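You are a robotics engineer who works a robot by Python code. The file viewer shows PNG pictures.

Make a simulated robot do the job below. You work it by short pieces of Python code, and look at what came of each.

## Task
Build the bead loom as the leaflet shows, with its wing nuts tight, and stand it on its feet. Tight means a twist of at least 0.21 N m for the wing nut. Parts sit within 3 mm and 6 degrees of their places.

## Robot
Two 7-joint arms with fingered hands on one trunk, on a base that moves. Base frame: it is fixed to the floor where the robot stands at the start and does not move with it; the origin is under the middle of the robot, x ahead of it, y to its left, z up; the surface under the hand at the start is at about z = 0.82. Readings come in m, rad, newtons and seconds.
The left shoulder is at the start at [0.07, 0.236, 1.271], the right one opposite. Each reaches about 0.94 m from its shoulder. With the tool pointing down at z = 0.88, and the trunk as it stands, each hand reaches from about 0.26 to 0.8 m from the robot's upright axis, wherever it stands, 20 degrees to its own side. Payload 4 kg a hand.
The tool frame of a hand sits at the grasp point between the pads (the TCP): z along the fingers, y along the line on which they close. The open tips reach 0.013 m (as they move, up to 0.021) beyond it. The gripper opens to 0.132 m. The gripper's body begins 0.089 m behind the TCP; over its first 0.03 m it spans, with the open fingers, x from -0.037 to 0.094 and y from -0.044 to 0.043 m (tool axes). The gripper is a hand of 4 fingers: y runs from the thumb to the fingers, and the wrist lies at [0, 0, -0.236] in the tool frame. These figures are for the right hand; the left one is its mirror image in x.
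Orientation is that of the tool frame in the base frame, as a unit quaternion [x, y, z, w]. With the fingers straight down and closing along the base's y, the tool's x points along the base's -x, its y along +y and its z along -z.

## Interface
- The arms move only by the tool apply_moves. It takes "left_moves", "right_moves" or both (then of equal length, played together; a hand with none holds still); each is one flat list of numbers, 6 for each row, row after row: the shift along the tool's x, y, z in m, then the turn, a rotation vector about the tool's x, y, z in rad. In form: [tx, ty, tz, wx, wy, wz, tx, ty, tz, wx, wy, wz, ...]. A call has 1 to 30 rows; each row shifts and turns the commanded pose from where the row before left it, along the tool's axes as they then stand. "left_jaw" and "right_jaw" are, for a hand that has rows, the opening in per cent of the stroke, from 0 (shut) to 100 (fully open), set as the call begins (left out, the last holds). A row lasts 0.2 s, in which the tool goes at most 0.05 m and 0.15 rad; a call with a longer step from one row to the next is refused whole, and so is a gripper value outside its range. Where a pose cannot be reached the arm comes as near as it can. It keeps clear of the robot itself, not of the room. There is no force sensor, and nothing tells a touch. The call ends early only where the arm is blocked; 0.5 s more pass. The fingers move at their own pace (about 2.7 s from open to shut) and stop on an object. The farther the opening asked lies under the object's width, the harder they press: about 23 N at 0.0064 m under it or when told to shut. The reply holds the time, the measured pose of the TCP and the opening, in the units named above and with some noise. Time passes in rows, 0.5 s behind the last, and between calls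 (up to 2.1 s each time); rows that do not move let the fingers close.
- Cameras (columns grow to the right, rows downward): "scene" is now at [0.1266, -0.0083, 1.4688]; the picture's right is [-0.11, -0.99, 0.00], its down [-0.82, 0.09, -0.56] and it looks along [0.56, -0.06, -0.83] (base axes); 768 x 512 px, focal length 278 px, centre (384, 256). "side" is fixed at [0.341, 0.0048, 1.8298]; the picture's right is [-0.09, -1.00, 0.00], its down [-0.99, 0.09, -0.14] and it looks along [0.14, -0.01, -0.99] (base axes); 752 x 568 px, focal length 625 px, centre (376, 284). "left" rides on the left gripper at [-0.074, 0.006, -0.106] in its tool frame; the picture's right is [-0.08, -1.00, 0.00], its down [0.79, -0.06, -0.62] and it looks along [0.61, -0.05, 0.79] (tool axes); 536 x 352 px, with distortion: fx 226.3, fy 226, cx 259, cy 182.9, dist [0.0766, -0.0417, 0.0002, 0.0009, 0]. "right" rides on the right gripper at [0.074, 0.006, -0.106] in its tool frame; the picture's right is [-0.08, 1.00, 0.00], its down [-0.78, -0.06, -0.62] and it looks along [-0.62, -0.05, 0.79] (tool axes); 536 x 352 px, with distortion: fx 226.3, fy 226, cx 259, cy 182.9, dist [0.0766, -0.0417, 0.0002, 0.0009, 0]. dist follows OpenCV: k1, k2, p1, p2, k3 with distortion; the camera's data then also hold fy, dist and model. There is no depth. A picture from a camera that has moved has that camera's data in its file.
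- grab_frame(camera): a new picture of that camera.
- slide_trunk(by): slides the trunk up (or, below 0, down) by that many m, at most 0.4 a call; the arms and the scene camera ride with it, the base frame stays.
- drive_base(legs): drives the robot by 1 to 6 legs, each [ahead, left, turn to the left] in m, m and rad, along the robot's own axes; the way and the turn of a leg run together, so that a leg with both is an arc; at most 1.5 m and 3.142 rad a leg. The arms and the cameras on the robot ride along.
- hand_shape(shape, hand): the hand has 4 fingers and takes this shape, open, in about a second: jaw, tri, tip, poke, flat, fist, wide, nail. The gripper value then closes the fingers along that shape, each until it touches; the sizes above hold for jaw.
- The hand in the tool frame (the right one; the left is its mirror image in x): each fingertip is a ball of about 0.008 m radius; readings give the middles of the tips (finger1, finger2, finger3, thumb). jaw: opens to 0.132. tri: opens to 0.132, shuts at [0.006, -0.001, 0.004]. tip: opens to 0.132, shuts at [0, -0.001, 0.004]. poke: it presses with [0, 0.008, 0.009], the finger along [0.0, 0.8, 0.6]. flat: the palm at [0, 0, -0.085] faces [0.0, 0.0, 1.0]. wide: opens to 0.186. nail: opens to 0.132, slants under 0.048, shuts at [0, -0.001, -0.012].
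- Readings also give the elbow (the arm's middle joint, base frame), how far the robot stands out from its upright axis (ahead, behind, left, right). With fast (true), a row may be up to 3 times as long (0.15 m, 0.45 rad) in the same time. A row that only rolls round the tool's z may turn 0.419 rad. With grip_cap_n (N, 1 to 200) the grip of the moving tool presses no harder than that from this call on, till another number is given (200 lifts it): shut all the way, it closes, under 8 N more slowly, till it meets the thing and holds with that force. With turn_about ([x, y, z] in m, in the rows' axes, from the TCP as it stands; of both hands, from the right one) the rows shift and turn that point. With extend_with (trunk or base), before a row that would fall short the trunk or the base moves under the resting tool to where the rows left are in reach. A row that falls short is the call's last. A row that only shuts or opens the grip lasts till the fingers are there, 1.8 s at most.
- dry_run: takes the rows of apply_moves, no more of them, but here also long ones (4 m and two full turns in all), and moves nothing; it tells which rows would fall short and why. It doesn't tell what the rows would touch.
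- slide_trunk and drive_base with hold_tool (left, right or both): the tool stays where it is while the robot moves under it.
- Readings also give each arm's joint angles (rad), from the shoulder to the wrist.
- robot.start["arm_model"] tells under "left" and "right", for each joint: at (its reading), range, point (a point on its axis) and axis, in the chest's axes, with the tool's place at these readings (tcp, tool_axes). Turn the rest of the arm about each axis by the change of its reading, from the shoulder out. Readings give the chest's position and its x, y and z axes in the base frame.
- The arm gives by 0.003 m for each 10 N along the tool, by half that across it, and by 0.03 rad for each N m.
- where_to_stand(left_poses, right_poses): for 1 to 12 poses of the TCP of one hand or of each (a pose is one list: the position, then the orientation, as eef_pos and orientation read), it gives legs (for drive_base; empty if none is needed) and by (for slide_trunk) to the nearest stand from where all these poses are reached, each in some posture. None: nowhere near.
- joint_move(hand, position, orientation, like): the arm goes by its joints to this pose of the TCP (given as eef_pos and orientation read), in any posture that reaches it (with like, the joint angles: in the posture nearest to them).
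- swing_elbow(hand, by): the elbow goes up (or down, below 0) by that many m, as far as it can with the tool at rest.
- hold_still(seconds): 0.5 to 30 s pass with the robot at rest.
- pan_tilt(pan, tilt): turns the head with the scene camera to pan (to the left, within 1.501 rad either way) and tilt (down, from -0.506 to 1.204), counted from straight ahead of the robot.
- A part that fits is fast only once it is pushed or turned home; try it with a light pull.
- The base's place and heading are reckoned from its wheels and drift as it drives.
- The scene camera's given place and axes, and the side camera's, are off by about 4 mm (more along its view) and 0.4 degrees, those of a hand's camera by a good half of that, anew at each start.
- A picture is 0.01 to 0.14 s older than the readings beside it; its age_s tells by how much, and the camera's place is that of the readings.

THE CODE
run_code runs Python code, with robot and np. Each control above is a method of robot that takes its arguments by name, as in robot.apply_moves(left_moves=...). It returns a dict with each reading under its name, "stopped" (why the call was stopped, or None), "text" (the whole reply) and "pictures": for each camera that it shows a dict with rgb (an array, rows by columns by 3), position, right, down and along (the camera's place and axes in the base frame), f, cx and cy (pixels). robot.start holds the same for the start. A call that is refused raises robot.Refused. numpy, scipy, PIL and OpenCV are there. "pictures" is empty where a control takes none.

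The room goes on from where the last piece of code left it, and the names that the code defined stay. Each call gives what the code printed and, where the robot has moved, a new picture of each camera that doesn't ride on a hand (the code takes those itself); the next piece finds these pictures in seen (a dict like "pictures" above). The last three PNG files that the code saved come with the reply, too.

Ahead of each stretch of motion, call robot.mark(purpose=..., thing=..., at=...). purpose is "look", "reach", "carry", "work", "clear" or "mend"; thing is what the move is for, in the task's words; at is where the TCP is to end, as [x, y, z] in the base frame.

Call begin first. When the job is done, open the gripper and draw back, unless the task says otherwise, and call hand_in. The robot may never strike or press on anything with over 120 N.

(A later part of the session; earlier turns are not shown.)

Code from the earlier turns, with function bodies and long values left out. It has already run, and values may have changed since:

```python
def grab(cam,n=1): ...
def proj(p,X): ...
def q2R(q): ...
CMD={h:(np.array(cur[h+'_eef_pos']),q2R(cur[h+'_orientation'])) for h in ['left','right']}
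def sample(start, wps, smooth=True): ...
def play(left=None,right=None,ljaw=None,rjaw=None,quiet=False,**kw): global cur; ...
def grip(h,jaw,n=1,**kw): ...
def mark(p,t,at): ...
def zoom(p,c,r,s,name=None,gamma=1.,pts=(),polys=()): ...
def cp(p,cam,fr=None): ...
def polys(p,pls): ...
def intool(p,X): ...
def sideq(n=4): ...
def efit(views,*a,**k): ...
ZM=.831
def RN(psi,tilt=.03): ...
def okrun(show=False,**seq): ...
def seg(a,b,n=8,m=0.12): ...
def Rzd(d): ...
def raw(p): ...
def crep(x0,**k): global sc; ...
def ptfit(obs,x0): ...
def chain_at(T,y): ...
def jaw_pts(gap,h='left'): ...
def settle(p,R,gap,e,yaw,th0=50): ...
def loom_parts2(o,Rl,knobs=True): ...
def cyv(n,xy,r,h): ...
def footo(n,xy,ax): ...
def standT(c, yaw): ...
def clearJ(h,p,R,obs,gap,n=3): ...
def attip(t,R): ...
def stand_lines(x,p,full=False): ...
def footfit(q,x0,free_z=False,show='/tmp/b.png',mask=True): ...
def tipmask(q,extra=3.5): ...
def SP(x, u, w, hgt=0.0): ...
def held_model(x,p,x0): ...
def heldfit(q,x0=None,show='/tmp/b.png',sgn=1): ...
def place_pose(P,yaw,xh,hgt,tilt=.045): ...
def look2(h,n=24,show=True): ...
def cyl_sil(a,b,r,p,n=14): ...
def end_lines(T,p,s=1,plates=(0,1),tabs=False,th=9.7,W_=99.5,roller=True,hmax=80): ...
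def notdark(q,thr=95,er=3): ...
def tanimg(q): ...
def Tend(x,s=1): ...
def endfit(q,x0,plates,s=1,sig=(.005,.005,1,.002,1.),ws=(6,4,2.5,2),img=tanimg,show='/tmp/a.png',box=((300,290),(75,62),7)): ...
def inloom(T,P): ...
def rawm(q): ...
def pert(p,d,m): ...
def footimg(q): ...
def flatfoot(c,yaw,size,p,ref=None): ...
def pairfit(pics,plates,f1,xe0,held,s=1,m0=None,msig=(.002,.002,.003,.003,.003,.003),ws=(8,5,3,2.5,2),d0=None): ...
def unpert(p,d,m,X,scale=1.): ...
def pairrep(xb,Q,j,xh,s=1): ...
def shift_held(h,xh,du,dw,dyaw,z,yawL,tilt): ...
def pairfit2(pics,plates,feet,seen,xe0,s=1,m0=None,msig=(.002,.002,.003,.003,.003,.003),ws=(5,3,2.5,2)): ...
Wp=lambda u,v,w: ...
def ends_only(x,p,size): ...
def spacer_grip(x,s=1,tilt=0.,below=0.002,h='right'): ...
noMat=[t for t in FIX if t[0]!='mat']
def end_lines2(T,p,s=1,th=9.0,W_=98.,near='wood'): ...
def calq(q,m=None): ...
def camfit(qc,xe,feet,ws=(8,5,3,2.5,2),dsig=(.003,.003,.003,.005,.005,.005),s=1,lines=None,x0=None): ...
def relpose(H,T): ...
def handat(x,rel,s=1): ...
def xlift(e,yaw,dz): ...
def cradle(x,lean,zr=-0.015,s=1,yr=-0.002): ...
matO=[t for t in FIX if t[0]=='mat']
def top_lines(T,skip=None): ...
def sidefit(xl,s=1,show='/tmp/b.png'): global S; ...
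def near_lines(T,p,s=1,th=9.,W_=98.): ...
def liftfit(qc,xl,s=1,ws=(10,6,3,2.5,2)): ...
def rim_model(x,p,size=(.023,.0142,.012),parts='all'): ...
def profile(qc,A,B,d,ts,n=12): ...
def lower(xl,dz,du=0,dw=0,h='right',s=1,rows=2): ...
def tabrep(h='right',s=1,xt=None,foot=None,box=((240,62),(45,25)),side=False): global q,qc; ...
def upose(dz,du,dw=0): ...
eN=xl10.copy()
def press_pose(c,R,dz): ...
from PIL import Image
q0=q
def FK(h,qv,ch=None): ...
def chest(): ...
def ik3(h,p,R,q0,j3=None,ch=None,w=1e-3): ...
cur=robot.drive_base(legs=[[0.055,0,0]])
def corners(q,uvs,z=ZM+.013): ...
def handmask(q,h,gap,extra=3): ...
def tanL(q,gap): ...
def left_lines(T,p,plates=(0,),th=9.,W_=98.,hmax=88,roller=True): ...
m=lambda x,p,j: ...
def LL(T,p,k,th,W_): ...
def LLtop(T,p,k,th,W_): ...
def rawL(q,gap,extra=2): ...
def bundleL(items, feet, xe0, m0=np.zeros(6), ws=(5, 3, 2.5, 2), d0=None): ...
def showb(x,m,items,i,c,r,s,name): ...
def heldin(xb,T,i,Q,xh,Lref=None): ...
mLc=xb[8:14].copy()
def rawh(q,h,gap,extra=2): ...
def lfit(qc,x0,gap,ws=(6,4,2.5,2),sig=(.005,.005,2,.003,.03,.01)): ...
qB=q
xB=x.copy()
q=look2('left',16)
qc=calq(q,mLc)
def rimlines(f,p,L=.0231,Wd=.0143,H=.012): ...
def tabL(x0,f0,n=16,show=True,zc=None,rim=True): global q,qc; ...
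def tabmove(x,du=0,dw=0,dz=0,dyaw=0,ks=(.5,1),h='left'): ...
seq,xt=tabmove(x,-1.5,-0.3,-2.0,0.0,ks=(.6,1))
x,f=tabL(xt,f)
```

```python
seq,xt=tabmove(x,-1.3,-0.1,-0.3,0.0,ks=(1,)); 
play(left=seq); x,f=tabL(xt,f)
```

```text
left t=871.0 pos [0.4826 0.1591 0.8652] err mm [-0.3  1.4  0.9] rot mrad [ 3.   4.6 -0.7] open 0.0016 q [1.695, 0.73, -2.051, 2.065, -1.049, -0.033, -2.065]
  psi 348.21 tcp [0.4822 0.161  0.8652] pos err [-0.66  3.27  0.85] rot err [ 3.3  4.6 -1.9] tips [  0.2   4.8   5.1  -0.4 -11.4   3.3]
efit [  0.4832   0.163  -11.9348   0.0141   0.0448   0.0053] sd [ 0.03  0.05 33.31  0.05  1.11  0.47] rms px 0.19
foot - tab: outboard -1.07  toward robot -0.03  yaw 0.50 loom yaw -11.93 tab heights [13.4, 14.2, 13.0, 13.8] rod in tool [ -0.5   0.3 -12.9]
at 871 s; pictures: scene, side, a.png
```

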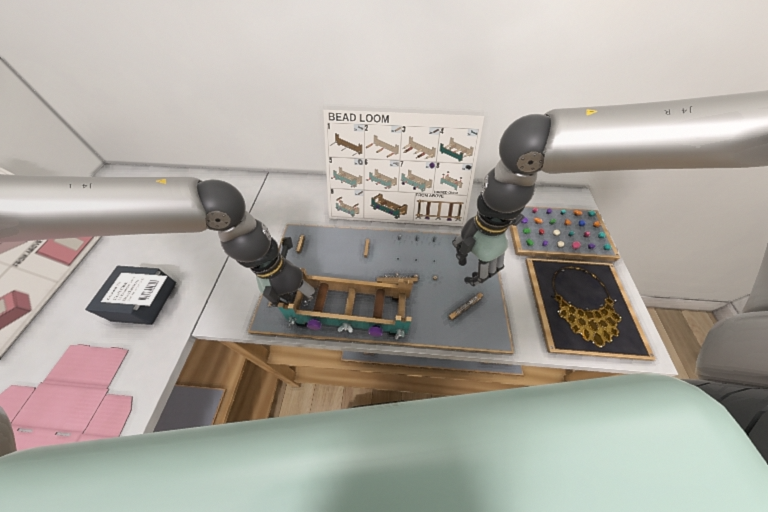

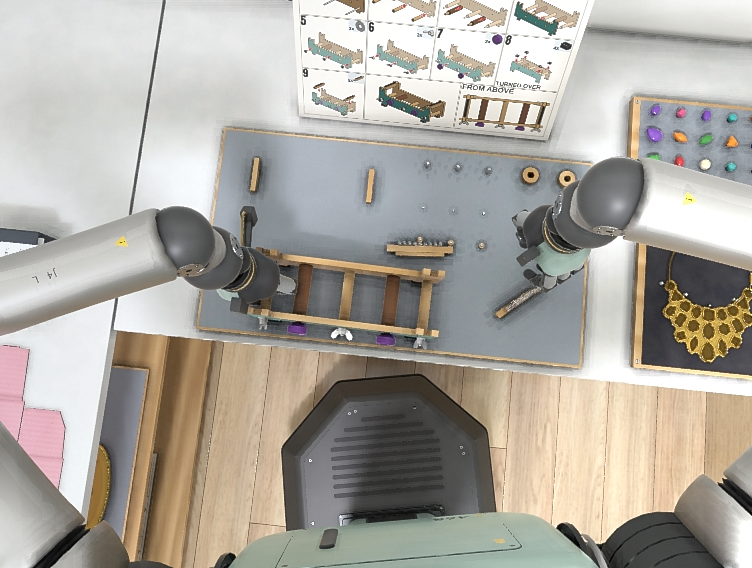

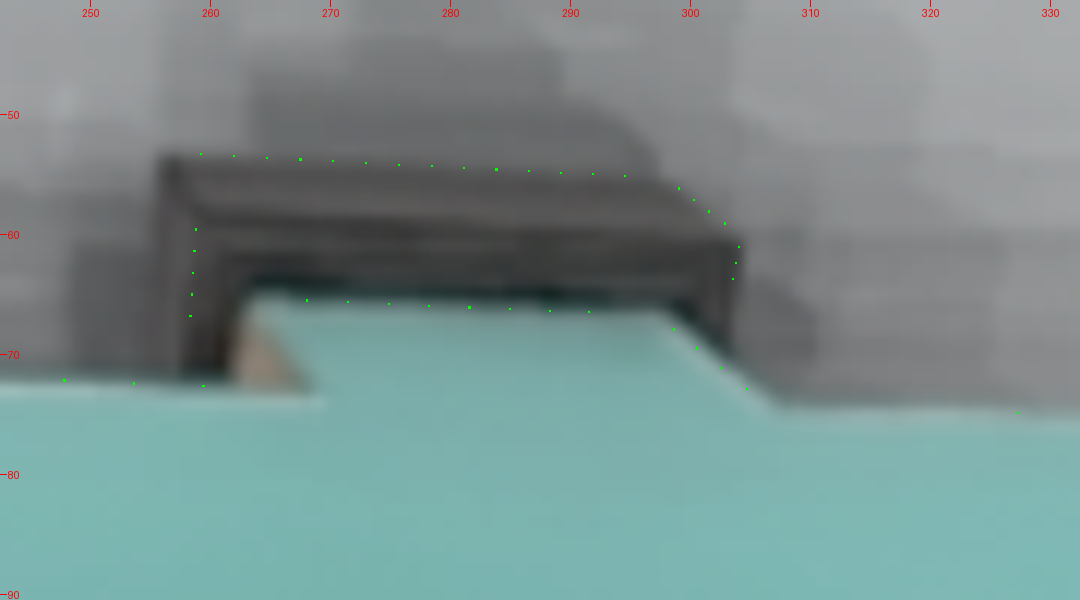

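```python
seq,xt=tabmove(x,-1.3,0,-0.3,0.0,ks=(1,)); 
play(left=seq); x,f=tabL(xt,f)
```

```text
left t=871.7 pos [0.4836 0.1569 0.8647] err mm [1.  0.4 0.7] rot mrad [ 4.3  4.3 -0.7] open 0.0011 q [1.705, 0.721, -2.068, 2.065, -1.035, -0.03, -2.058]
  psi 348.18 tcp [0.4824 0.1577 0.8652] pos err [-0.22  1.22  1.17] rot err [ 5.3  4.5 -2.4] tips [ 0.2  4.8  5.1 -0.3 -9.8  3. ]
efit [  0.4836   0.1606 -11.9323   0.0143   0.0448   0.005 ] sd [ 0.03  0.06 34.53  0.05  1.21  0.46] rms px 0.19
foot - tab: outboard -0.16  toward robot 0.08  yaw 0.47 loom yaw -11.93 tab heights [13.6, 14.4, 13.2, 14.0] rod in tool [ -0.5   1.2 -13.5]
at 872 s; pictures: scene, side, a.png
```

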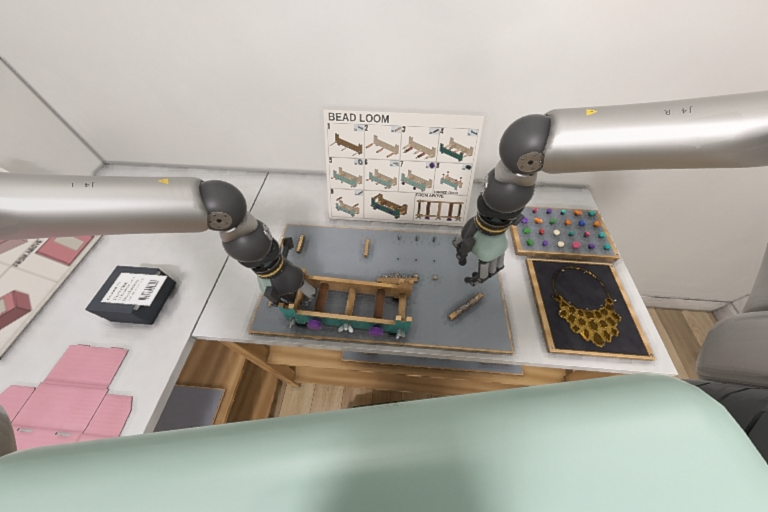

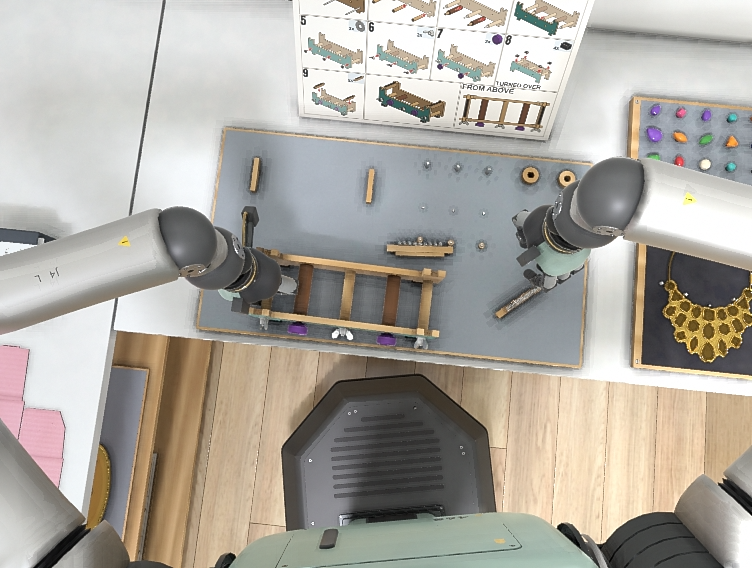

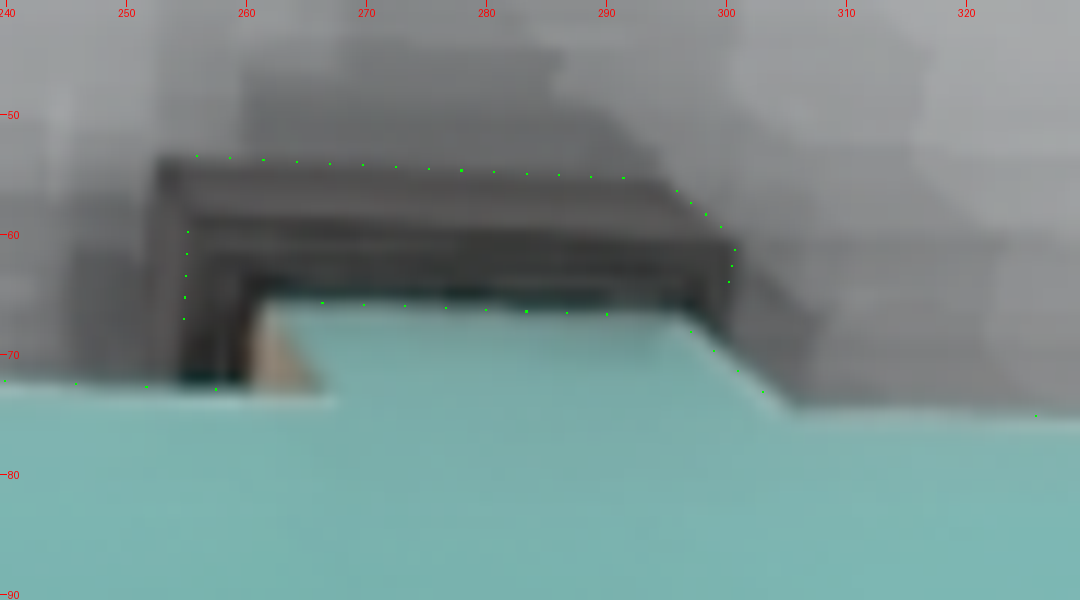

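```python
seq,xt=tabmove(x,0.3,0.05,-5.0,0.0,ks=(.3,.6,1)); 
play(left=seq); x,f=tabL(xt,f)
```

```text
left t=872.7 pos [0.483  0.1584 0.859 ] err mm [0.3 1.2 0.1] rot mrad [ 3.9  3.9 -2.9] open 0.001 q [1.689, 0.738, -2.07, 2.054, -1.012, -0.028, -2.087]
  psi 348.21 tcp [0.4831 0.1578 0.8596] pos err [0.41 0.66 0.74] rot err [ 3.4  3.5 -1.9] tips [ 0.2  4.8  5.1 -0.3 -9.8  3. ]
efit [  0.4843   0.161  -11.9011   0.0091   0.023    0.0058] sd [ 0.04  0.06 32.66  0.05  1.11  0.5 ] rms px 0.28
foot - tab: outboard -0.69  toward robot 0.23  yaw 0.27 loom yaw -11.90 tab heights [8.9, 9.3, 8.3, 8.8] rod in tool [ -0.5   1.1 -13.5]
at 873 s; pictures: scene, side, a.png
```

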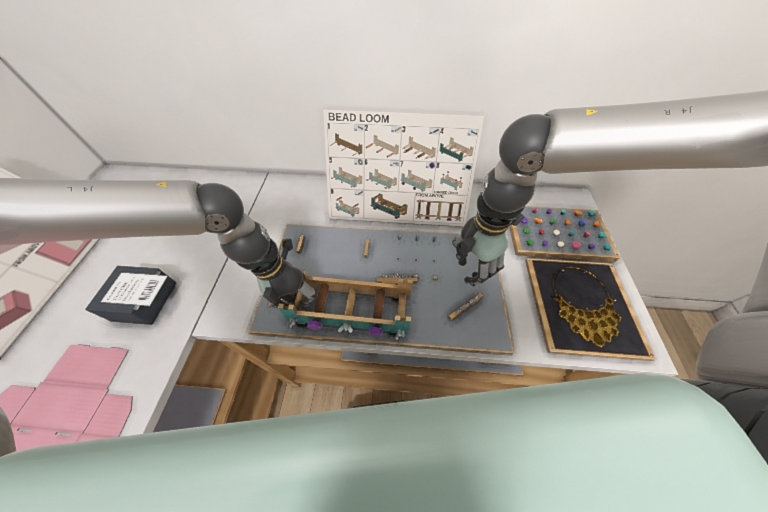

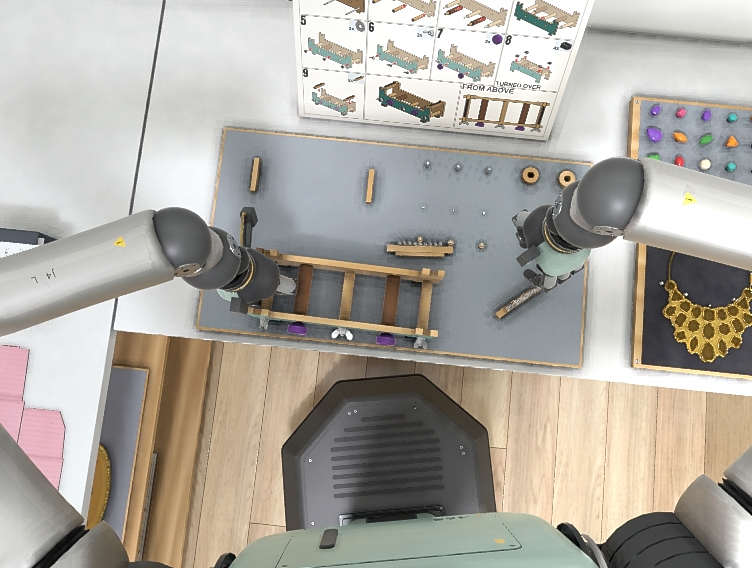

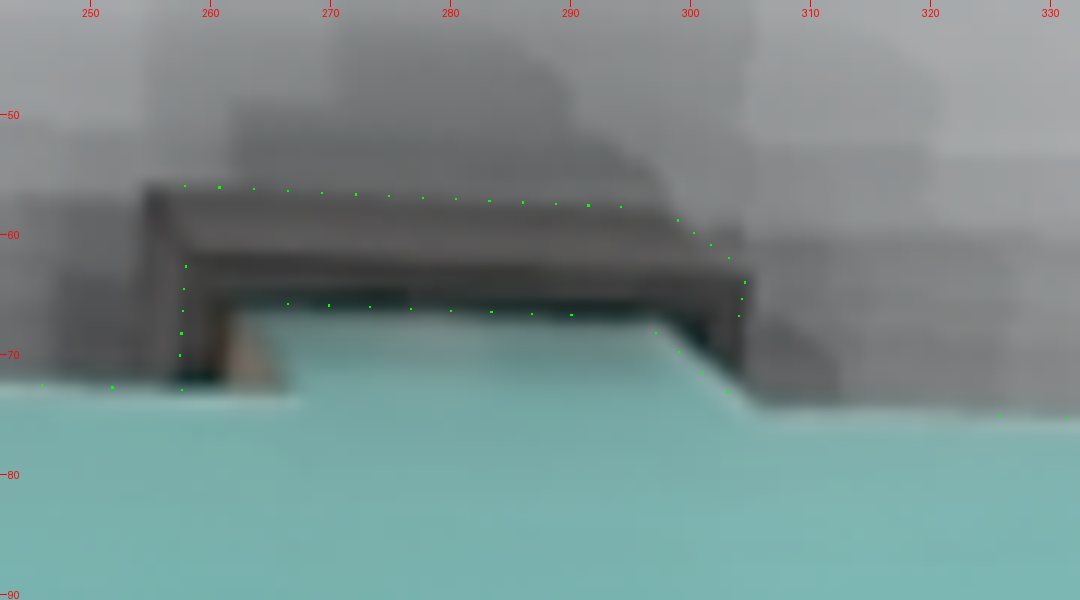

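```python
seq,xt=tabmove(x,-0.1,0.1,-7.3,0.0,ks=(.35,.7,1)); print(seq[-1][0],clearJ('left',*seq[-1],noMat+matO,.021,2))
play(left=seq); x,f=tabL(xt,f,rim=False); xSeat=x.copy()
```

```text
[0.4827 0.1577 0.8513] [(2.5, 'rail4', 'f2.0'), (3.8, 'mat', 'f1.0')]
left t=873.9 pos [0.4834 0.157  0.8515] err mm [ 0.7 -0.7  0.2] rot mrad [1.5 3.1 0.9] open 0.0 q [1.667, 0.761, -2.073, 2.039, -0.977, -0.023, -2.128]
  psi 348.25 tcp [0.4824 0.1583 0.8515] pos err [-0.35  0.55  0.18] rot err [ 3.   4.3 -1.4] tips [-0.8  4.6  5.2 -0.3 -9.8  3. ]
efit [  0.484    0.1621 -11.8456   0.0052   0.0036   0.0043] sd [ 0.04  0.06 35.03  0.05  1.15  0.52] rms px 0.49
foot - tab: outboard -0.79  toward robot 0.62  yaw -0.03 loom yaw -11.85 tab heights [5.3, 5.4, 5.0, 5.0] rod in tool [ -0.7   0.7 -17.3]
at 874 s; pictures: scene, side, a.png
```

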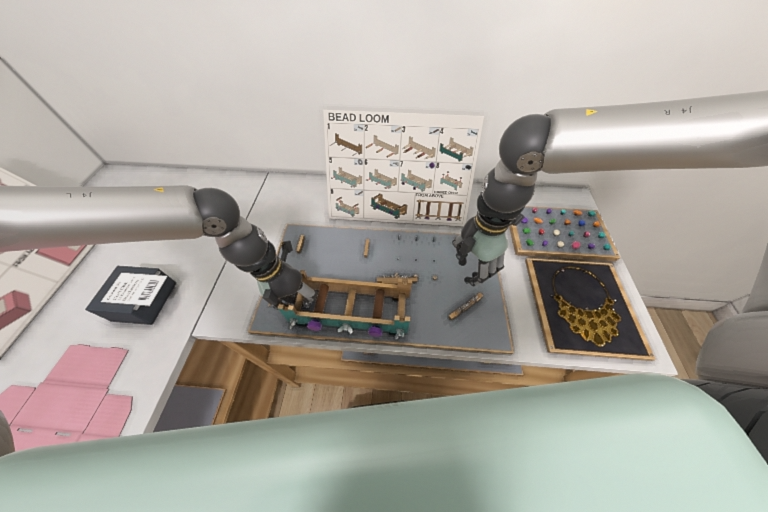

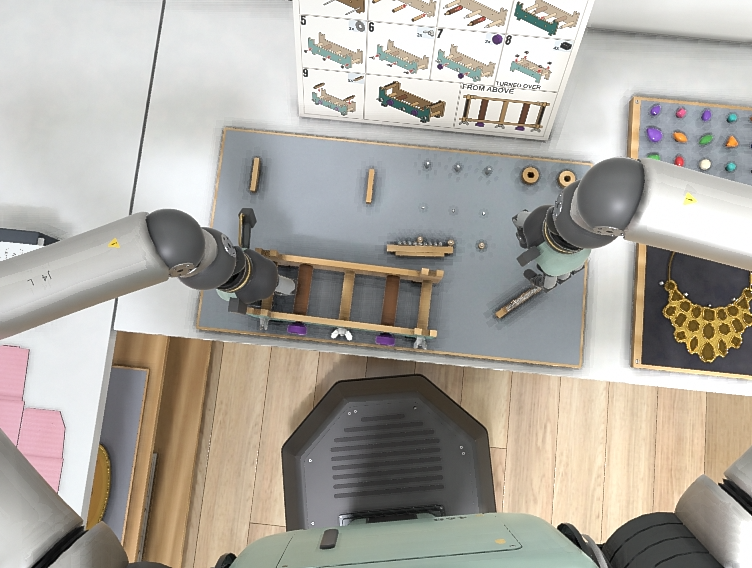

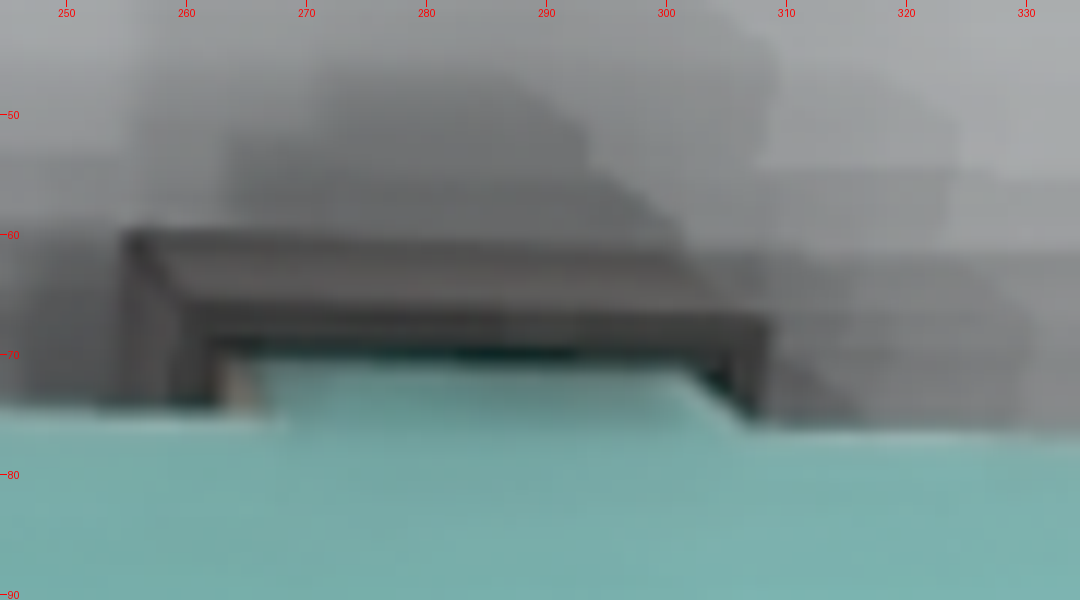

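```python
def near2(T,p,s):
    L=near_lines(T,p,s); return L[:10]+L[12:]
def seatfit(qc,x0,s,h,gap):
    m=lambda x,p,j:near2(Tend(x,s),p,s)
    return efit([rawh(qc,h,gap)],m,np.array(x0,float),(.005,.005,2,.003,.03,.01),ws=(5,3,2.5,2)),m
x,ml=seatfit(qc,xSeat,-1,'left',0); xSeat=x.copy()
qB_c=calq(qB,mLc); print('left end before, on the mat:'); xx,_=seatfit(qB_c,xB,-1,'left',.022); print('tcp',qB['tool'][0],qB['cmd'][0])
print('right end seated:'); q0c=calq(q0); xr,_=seatfit(q0c,eN,1,'right',.022); print('tcp',q0['tool'][0],q0['cmd'][0])
a=zoom(qc,(283,70),(45,18),12,gamma=.6,polys=polys(qc,ml(x,qc,0))); b=zoom(q0c,(235,65),(45,18),12,gamma=.6)
im=Image.new('RGB',(1080,864)); im.paste(a,(0,0)); im.paste(b,(0,432)); im.save('/tmp/a.png')
```

```text
efit [  0.4839   0.1622 -11.8844   0.0052   0.0063   0.0038] sd [ 0.04  0.06 34.4   0.05  1.13  0.52] rms px 0.33
left end before, on the mat:
efit [  0.4725   0.1025 -12.068    0.      -0.0092   0.0049] sd [ 0.04  0.05 28.37  0.06  0.88  0.6 ] rms px 0.25
tcp [0.4717 0.1021 0.8506] [0.4723 0.1013 0.8514]
right end seated:
efit [  0.4214  -0.1363 -11.8906   0.0019   0.011    0.0027] sd [ 0.03  0.07 37.31  0.06  1.01  0.61] rms px 0.37
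tcp [ 0.4218 -0.136   0.8522] [ 0.4204 -0.1351  0.853 ]
at 874 s; pictures: a.png
```

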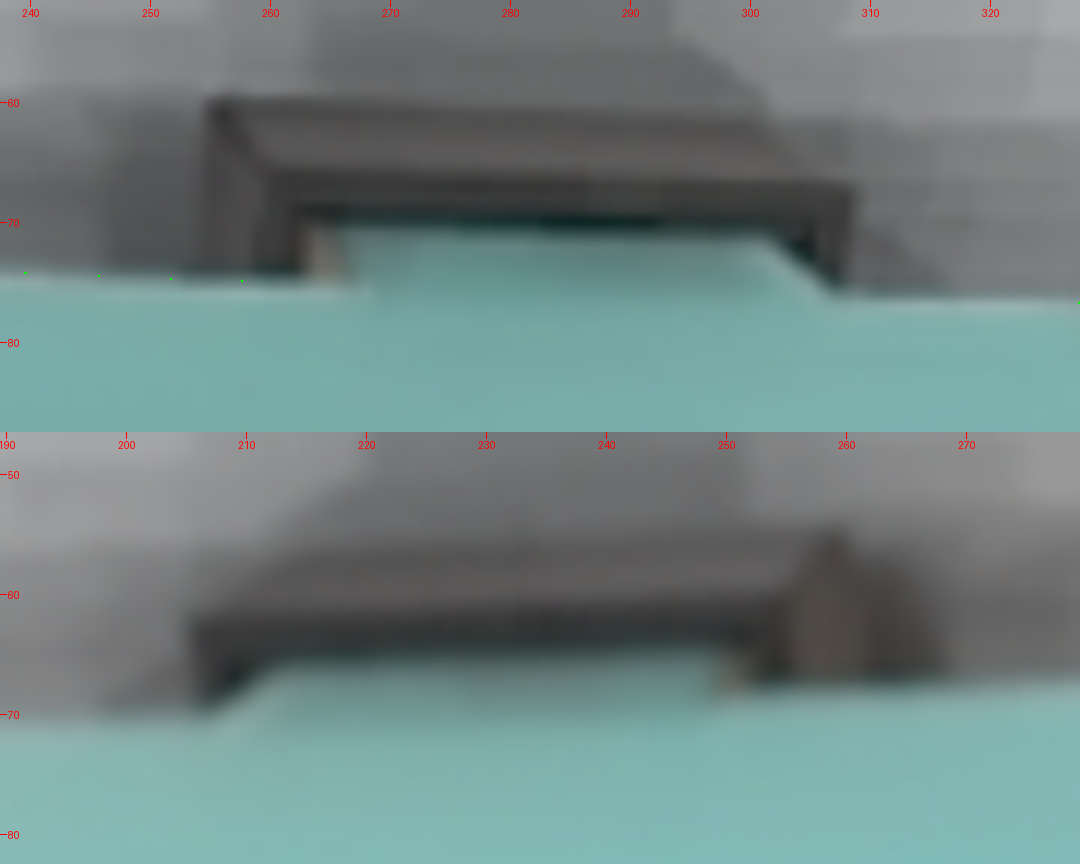

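```python
T=Tend(xSeat,-1); rodL=T[0]+T[1]@[-.122,0,.04975]+[0.0003,-0.0006,0]; print(rodL)
obsL=loom_parts2(*T)
p,R=CMD['left']; Rp=RN(xSeat[2],0)
pP=rodL-Rp@np.array([0,0.0055,0])+[0,0,0.0217]
pmid=rodL-R@np.array([0,-0.0012,0.024])
seq=sample(CMD['left'],[(rodL-R@np.array([0,-0.0012,-0.008]),None,.01),(pmid,None,.012),(pP+[0,0,0.005],Rp,.02,.07)],False)
print([clearJ('left',p_,R_,obsL+noMat,0.022,1)[0][:2] for p_,R_ in seq]); assert okrun(left=seq)
mark('clear','let go of the loom end',pP+[0,0,.005])
grip('left',0.022,1); print(cur['left_fingertips'])
play(left=seq)
mark('work','press the two left feet home',pP-[0,0,0.02])
play(left=[(pP+[0,0,0.0035],Rp),(pP+[0,0,0.002],Rp),(pP+[0,0,0.002],Rp)],ljaw=0.002,grip_cap_n=200); print(cur['left_fingertips'])
q=look2('left',12); qc=calq(q,mLc); x,ml=seatfit(qc,xSeat,-1,'left',0.002); T=Tend(x,-1); print('rod in tool',intool(qc,T[0]+T[1]@[-.122,0,.04975])*1e3)
qPre=qc; xPre=x.copy()
zoom(qc,(259,132),(110,90),5,'/tmp/a.png',gamma=0.6,polys=polys(qc,ml(x,qc,0)))
```

```text
[0.4842 0.1616 0.8682]
[(5.4, 'roller'), (3.2, 'spacer0'), (4.8, 'spacer0'), (9.0, 'wood'), (8.4, 'wood'), (7.9, 'wood'), (7.3, 'wood')]
left t=874.9 pos [0.4834 0.1571 0.8515] err mm [ 0.7 -0.6  0.2] rot mrad [ 1.4  2.9 -1.1] open 0.0217 q [1.667, 0.759, -2.073, 2.039, -0.977, -0.023, -2.128]
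[[-0.0232, 0.0191, 0.0047], [-0.0001, 0.0189, 0.0049], [0.0228, 0.0173, 0.0045], [0.0003, -0.02, 0.0042]]
left t=876.9 pos [0.4828 0.1559 0.8954] err mm [-0.3 -0.3  0.5] rot mrad [-2.2 -1.8  1.1] open 0.0215 q [1.777, 0.613, -2.033, 2.105, -1.187, -0.03, -1.901]
left t=877.9 pos [0.4846 0.156  0.8923] err mm [ 1.5 -0.2  0.4] rot mrad [-4.   0.4  1.1] open 0.0 q [1.77, 0.611, -2.035, 2.1, -1.183, -0.033, -1.904]
[[-0.023, 0.0071, 0.0063], [0.0002, 0.0082, 0.006], [0.0231, 0.0084, 0.0056], [0.0, -0.0102, 0.0037]]
  psi 348.2 tcp [0.4817 0.1568 0.8915] pos err [-1.33  0.6  -0.34] rot err [-4.6  0.2  1.4] tips [  0.2   8.2   6.    0.  -10.2   3.7]
efit [  0.4826   0.1621 -11.9997   0.0045   0.0094   0.0067] sd [ 0.04  0.08 36.01  0.1   1.49  0.62] rms px 0.16
rod in tool [ 0.2404  5.448  23.9849]
at 878 s; pictures: scene, side, a.png
```

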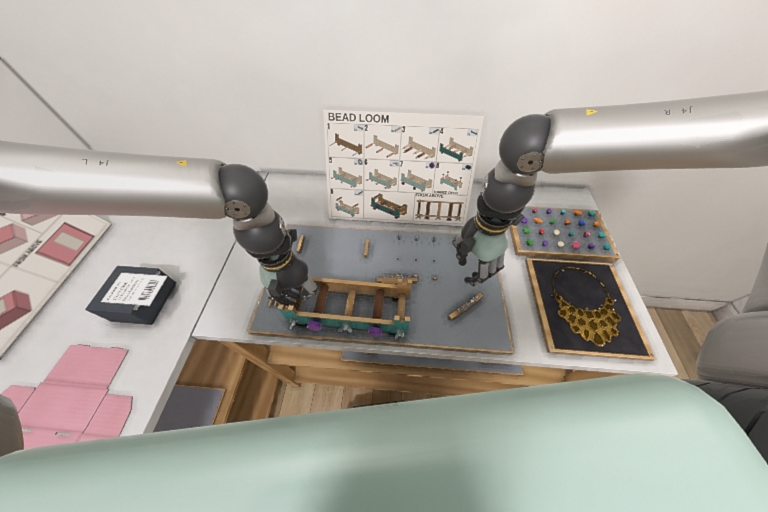

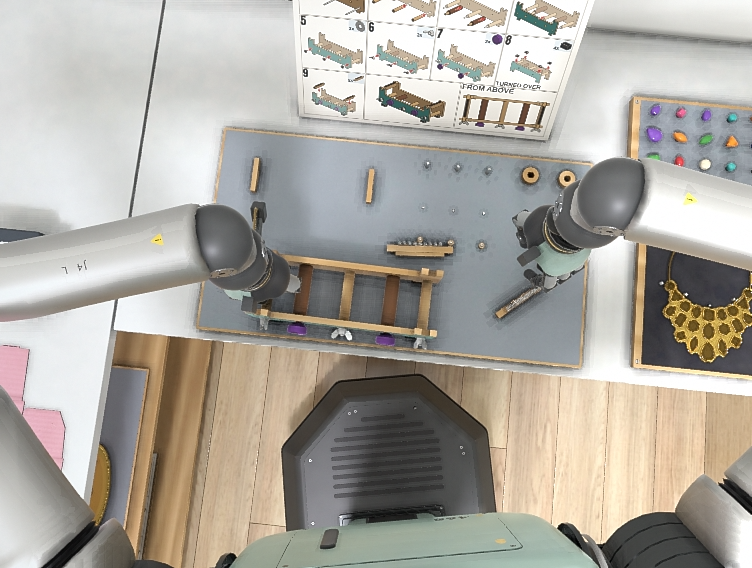

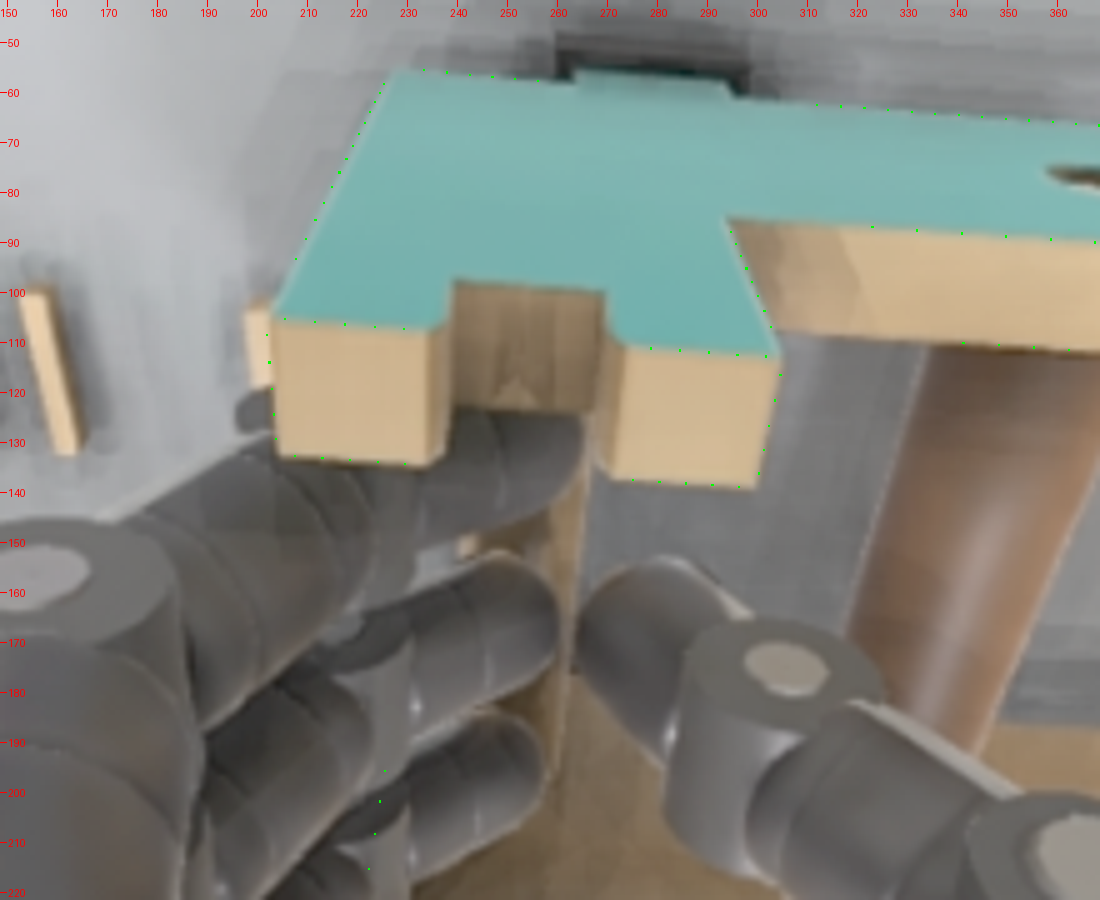

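```python
pS=pP+Rp@np.array([0,-0.001,0])
play(left=[(pS-[0,0,0.001],Rp),(pS-[0,0,0.005],Rp),(pS-[0,0,0.010],Rp)]); print(cur['left_fingertips'])
q=look2('left',12); qc=calq(q,mLc); x,ml=seatfit(qc,xPre,-1,'left',0.002); T=Tend(x,-1); print('rod in tool',intool(qc,T[0]+T[1]@[-.122,0,.04975])*1e3)
zoom(qc,(259,132),(110,90),5,'/tmp/a.png',gamma=0.6,polys=polys(qc,ml(x,qc,0)))
```

```text
left t=879.0 pos [0.4828 0.156  0.8867] err mm [-0.1  0.8  6.8] rot mrad [ 1.6 -4.2  3.1] open 0.0 q [1.763, 0.597, -2.058, 2.086, -1.164, -0.047, -1.906]
[[-0.0232, -0.0082, 0.0001], [0.0, 0.0095, 0.0053], [0.023, -0.007, 0.0004], [-0.0005, -0.001, 0.0007]]
  psi 348.27 tcp [0.4823 0.1573 0.8856] pos err [-0.6   2.07  5.68] rot err [ 1.9 -2.9  2.7] tips [ 0.   9.5  5.3 -0.5 -1.   0.7]
efit [  0.4829   0.1632 -12.0054   0.003    0.0071   0.0062] sd [ 0.04  0.08 35.3   0.11  1.45  0.68] rms px 0.30
rod in tool [ 0.613   5.8296 19.5585]
at 879 s; pictures: scene, side, a.png
```

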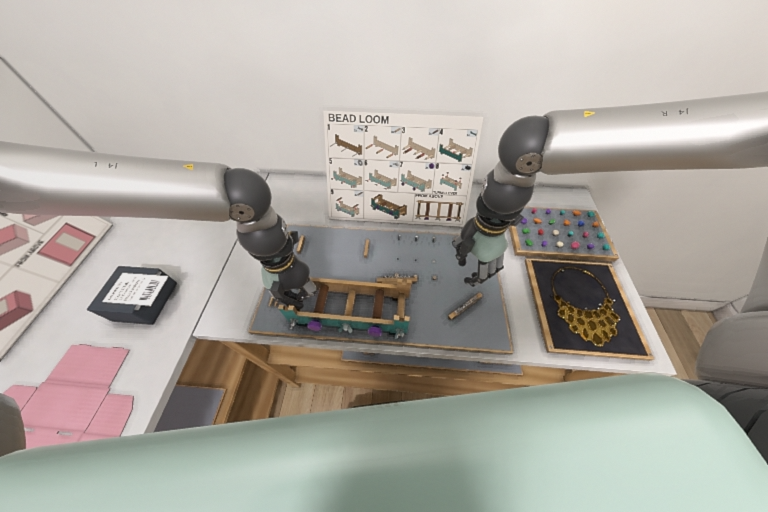

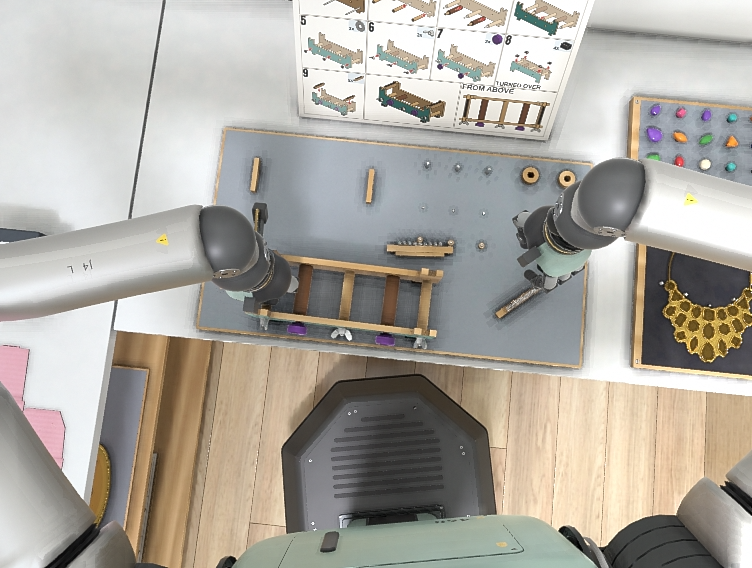

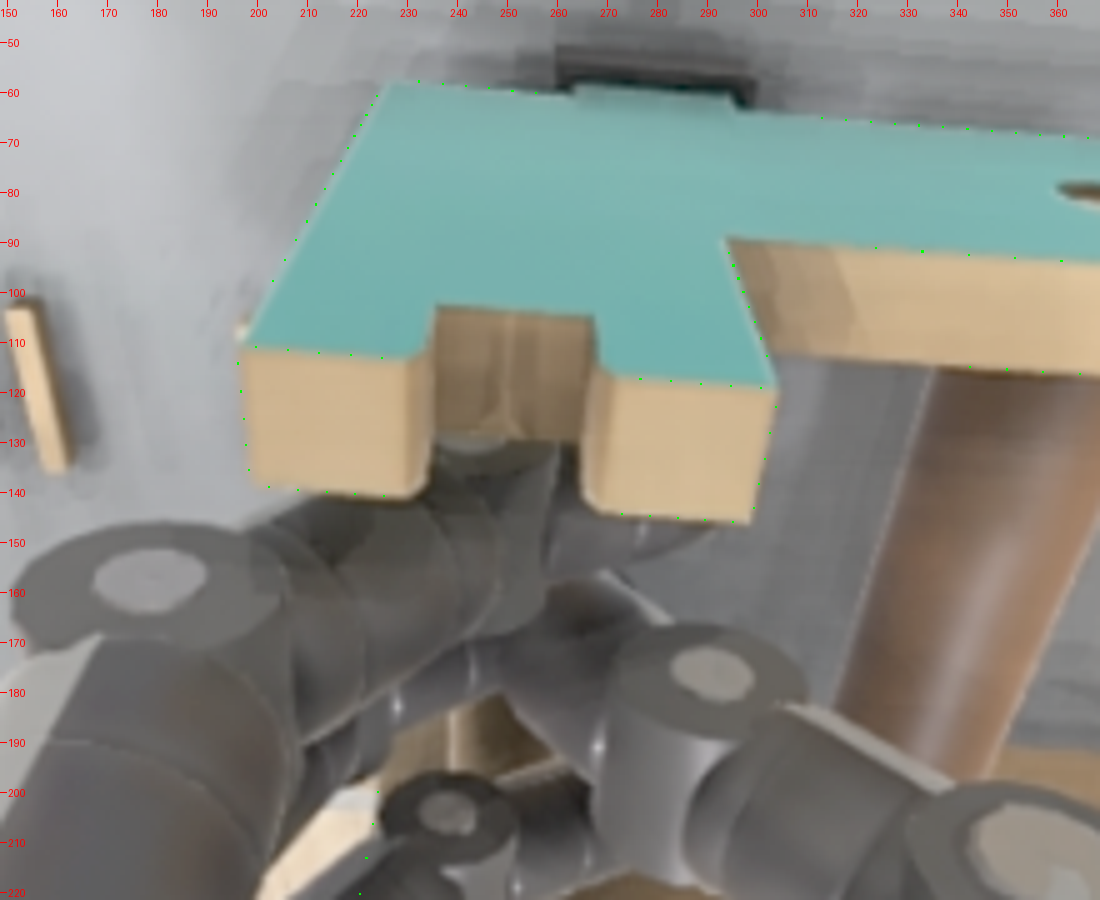

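```python
play(left=[(pS-[0,0,0.015],Rp),(pS-[0,0,0.020],Rp),(pS-[0,0,0.024],Rp),(pS-[0,0,0.024],Rp)]); print(cur['left_fingertips'])
q=look2('left',12); qc=calq(q,mLc); x,ml=seatfit(qc,x,-1,'left',0.002); T=Tend(x,-1); print('rod in tool',intool(qc,T[0]+T[1]@[-.122,0,.04975])*1e3)
zoom(qc,(259,132),(110,90),5,'/tmp/a.png',gamma=0.6,polys=polys(qc,ml(x,qc,0)))
```

```text
left t=880.1 pos [0.4831 0.1561 0.8836] err mm [ 0.2  0.9 17.7] rot mrad [ 10.9 -11.2   3.1] open 0.0 q [1.754, 0.586, -2.061, 2.075, -1.166, -0.059, -1.908]
[[-0.0232, -0.0082, 0.0001], [0.0008, 0.0101, 0.0033], [0.0234, -0.0068, -0.0009], [0.0002, -0.0014, 0.0004]]
  psi 348.3 tcp [0.4832 0.1582 0.8829] pos err [ 0.36  2.97 17.04] rot err [ 10.7 -10.1   3.2] tips [ 0.8 10.1  3.3  0.2 -1.4  0.4]
efit [  0.4838   0.1636 -11.9668   0.0033   0.0057   0.0063] sd [ 0.04  0.08 34.46  0.1   1.48  0.63] rms px 0.23
rod in tool [ 0.6883  5.1573 16.6599]
at 880 s; pictures: scene, side, a.png
```

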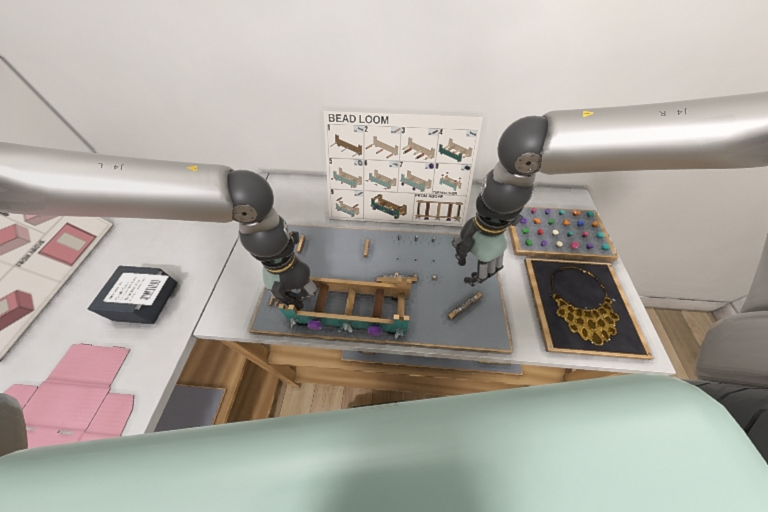

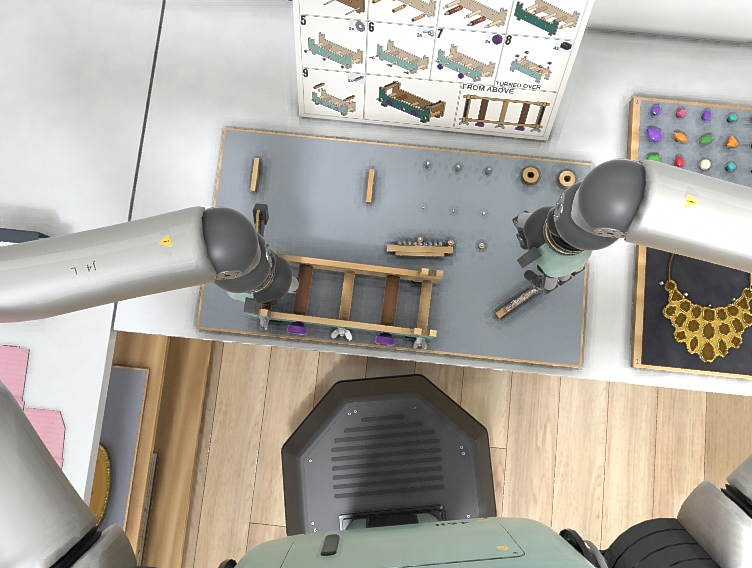

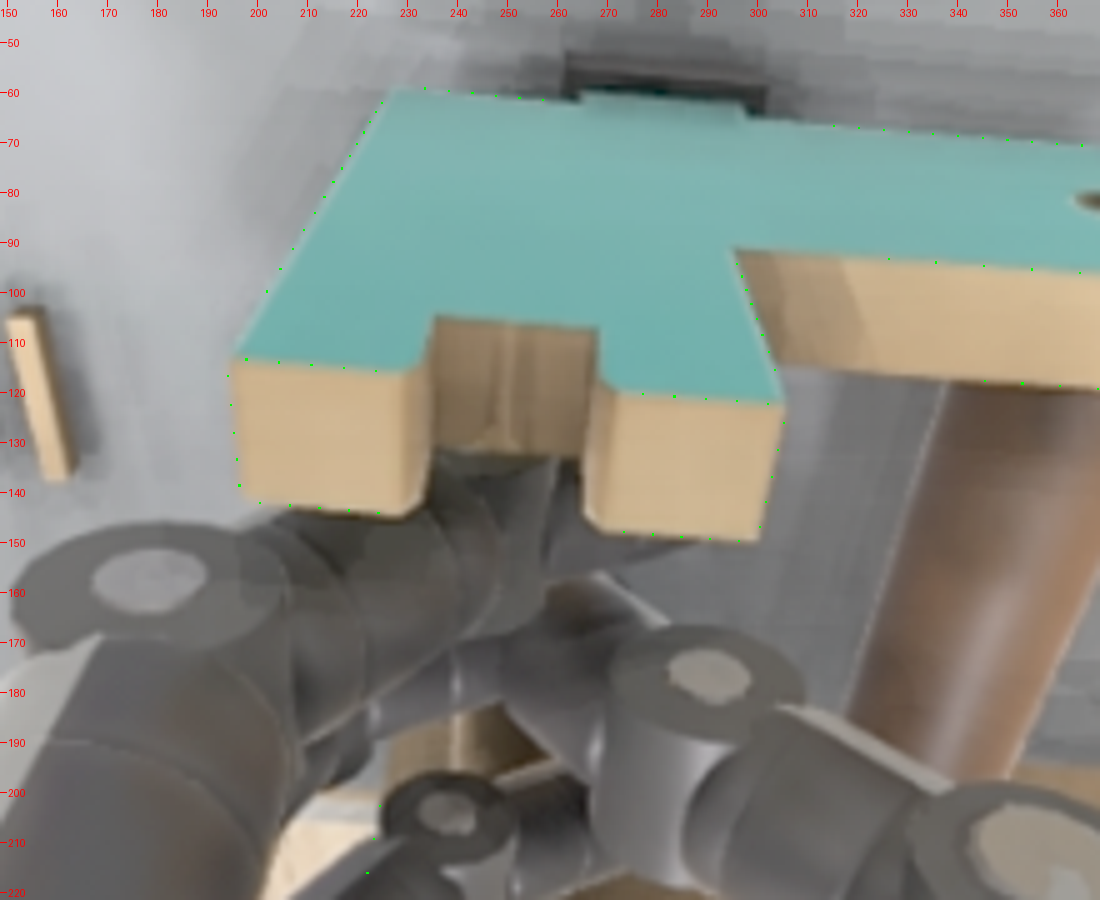

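```python
play(left=[(pS-[0,0,0.012],Rp),(pS-[0,0,0.003],Rp),(pS+[0,0,0.003],Rp)],grip_cap_n=3); print(cur['left_fingertips'])
q=look2('left',12); qc=calq(q,mLc); x,ml=seatfit(qc,x,-1,'left',0.002); T=Tend(x,-1); print('rod in tool',intool(qc,T[0]+T[1]@[-.122,0,.04975])*1e3)
eS=np.r_[x[:2]-(q['tool'][0]-CMD['left'][0])[:2],x[2],0.0035,0,0]; print(eS)
obsL=loom_parts2(*Tend(eS,-1))
pc,Rc=cradle(eS,11,-0.0115,-1,yr=-0.0012); pa=pc-Rc[:,2]*0.037; print(pc)
seq=sample(CMD['left'],[(pa,Rc,.02,.07),(pc-Rc[:,2]*0.024,None,.013),(pc,None,.009)],False)
print([clearJ('left',p,R,obsL+noMat,.022,1)[0] for p,R in seq]); assert okrun(left=seq)
```

```text
left t=881.2 pos [0.4849 0.1562 0.8945] err mm [2.  1.  1.6] rot mrad [0.2 2.  1.1] open 0.0 q [1.775, 0.604, -2.044, 2.101, -1.18, -0.033, -1.897]
[[-0.0236, 0.0007, 0.0035], [-0.0003, 0.0077, 0.0073], [0.0234, 0.0021, 0.0042], [-0.0001, -0.0051, 0.0033]]
  psi 348.23 tcp [0.483  0.1565 0.8935] pos err [0.18 1.25 0.64] rot err [-0.5  0.   1.9] tips [-0.3  7.7  7.3 -0.1 -5.1  3.3]
efit [  0.4844   0.1625 -12.0285   0.0038   0.0056   0.007 ] sd [ 0.04  0.08 35.49  0.12  1.55  0.65] rms px 0.23
rod in tool [-0.0547  6.1939 26.7329]
[  0.4842   0.1613 -12.0285   0.0035   0.       0.    ]
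[0.4832 0.1604 0.855 ]
[(8.5, 'teal', 'f3.0'), (8.8, 'teal', 'f3.0'), (9.3, 'teal', 'f3.0'), (5.0, 'spacer0', 'th.0'), (3.0, 'spacer0', 'th.0'), (4.2, 'spacer0', 'th.0'), (3.1, 'roller', 'th.1')]
at 882 s; pictures: scene, side
```

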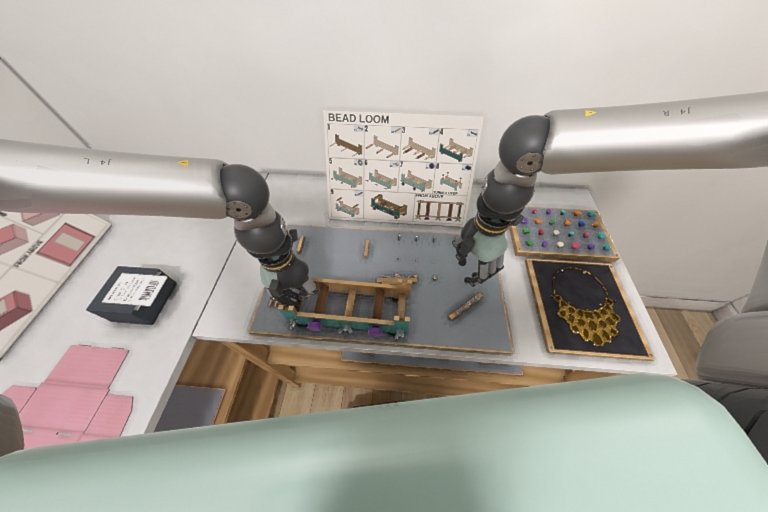

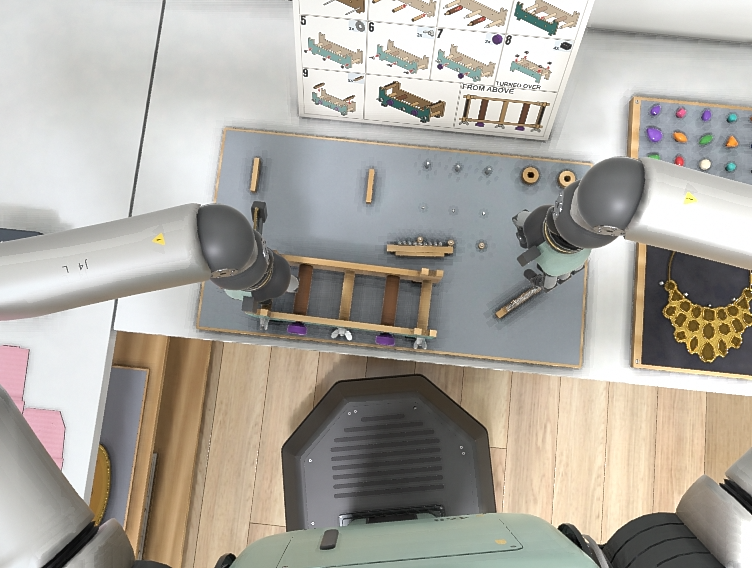

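```python
mark('reach','loom end spacer, for the light pull on the left feet',pc)
play(left=seq,ljaw=0.022,grip_cap_n=3); print(cur['left_fingertips'])
SC0=cp(grab('scene',16),'scene'); S0=sideq(12); q0L=look2('left',12); qR0=look2('right',12)
mark('work','light pull on the left feet: lift the loom end',pc+[0,0,0.007])
grip('left',0.0,1,grip_cap_n=3); print(cur['left_fingertips'])
seq,xt=tabmove(eS,0,0,7,0,ks=(.33,.67,1))
play(left=seq); print(cur['left_fingertips'])
SC1=cp(grab('scene',16),'scene'); S1=sideq(12); q=look2('left',12); qc=calq(q,mLc); qR1=look2('right',12)
x,ml=seatfit(qc,xt,-1,'left',0.0)
T=Tend(eS,-1); ff=T[0]+T[1]@np.array([-.110,-.030,.098]); uv=proj(SC0,ff); print(uv,proj(SC1,ff))
a=zoom(SC0,uv,(24,16),11,gamma=.6); b=zoom(SC1,uv,(24,16),11,gamma=.6)
c=zoom(q0L,(283,70),(45,30),6,gamma=.6); d=zoom(q,(283,70),(45,30),6,gamma=.6)
im=Image.new('RGB',(1080,720)); im.paste(a,(0,0)); im.paste(b,(540,0)); im.paste(c,(0,360)); im.paste(d,(540,360)); im.save('/tmp/a.png')
uv=proj(S0,ff); a=zoom(S0,uv,(24,16),11,gamma=.6); b=zoom(S1,uv,(24,16),11,gamma=.6)
uv=proj(qR0,ff); print(uv); c=zoom(qR0,uv,(45,30),6,gamma=.6); d=zoom(qR1,uv,(45,30),6,gamma=.6)
im=Image.new('RGB',(1080,720)); im.paste(a,(0,0)); im.paste(b,(540,0)); im.paste(c,(0,360)); im.paste(d,(540,360)); im.save('/tmp/b.png')
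```

```text
left t=883.9 pos [0.4835 0.1611 0.8543] err mm [ 0.3  0.7 -0.7] rot mrad [1.3 6.  2. ] open 0.0212 q [1.66, 0.768, -2.056, 2.04, -0.997, -0.024, -2.133]
[[-0.0237, 0.0193, 0.0049], [0.0004, 0.0185, 0.0068], [0.0233, 0.0191, 0.0051], [0.0002, -0.0202, 0.004]]
  psi 348.24 tcp [0.4823 0.1619 0.8552] pos err [-0.96  1.5   0.25] rot err [-1.1  6.5  3.4] tips [  0.4  18.5   6.8   0.2 -20.2   4. ]
  psi 118.51 tcp [ 0.4899 -0.2396  0.9344] pos err [-0.12 -0.15  0.44] rot err [-0.2  3.2  0.9] tips [ -0.3  20.4   4.8  -0.2 -21.6   4.5]
left t=885.4 pos [0.4834 0.161  0.8544] err mm [ 0.2  0.6 -0.6] rot mrad [-0.9  4.3  2.2] open 0.0027 q [1.66, 0.77, -2.056, 2.042, -0.997, -0.026, -2.131]
[[-0.0229, 0.0071, 0.0046], [0.0001, 0.005, 0.0048], [0.0225, 0.0071, 0.0056], [-0.0005, -0.0121, 0.0027]]
left t=886.5 pos [0.4842 0.1596 0.8623] err mm [ 1.1 -0.2 -0. ] rot mrad [ 0.2 -0.7  2.9] open 0.0012 q [1.679, 0.749, -2.051, 2.058, -1.03, -0.037, -2.094]
[[-0.0229, 0.0071, 0.0046], [-0.0004, 0.0064, 0.005], [0.0234, 0.0059, 0.0049], [-0.0002, -0.0105, 0.003]]
  psi 348.21 tcp [0.4831 0.1614 0.8619] pos err [-0.    1.59 -0.38] rot err [-0.8  0.9  4. ] tips [ -0.4   6.4   5.   -0.2 -10.5   3. ]
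  psi 118.51 tcp [ 0.4899 -0.2397  0.9344] pos err [-0.21 -0.24  0.45] rot err [-0.1  3.1  0.9] tips [ -0.3  20.4   4.8  -0.2 -21.6   4.5]
efit [  0.4841   0.1626 -11.9537   0.0108   0.0307   0.0047] sd [ 0.04  0.06 31.45  0.05  1.19  0.51] rms px 0.23
[301.9219 324.5901] [301.9065 324.6008]
[201.3055 304.844 ]
at 886 s; pictures: scene, side, a.png, b.png
```

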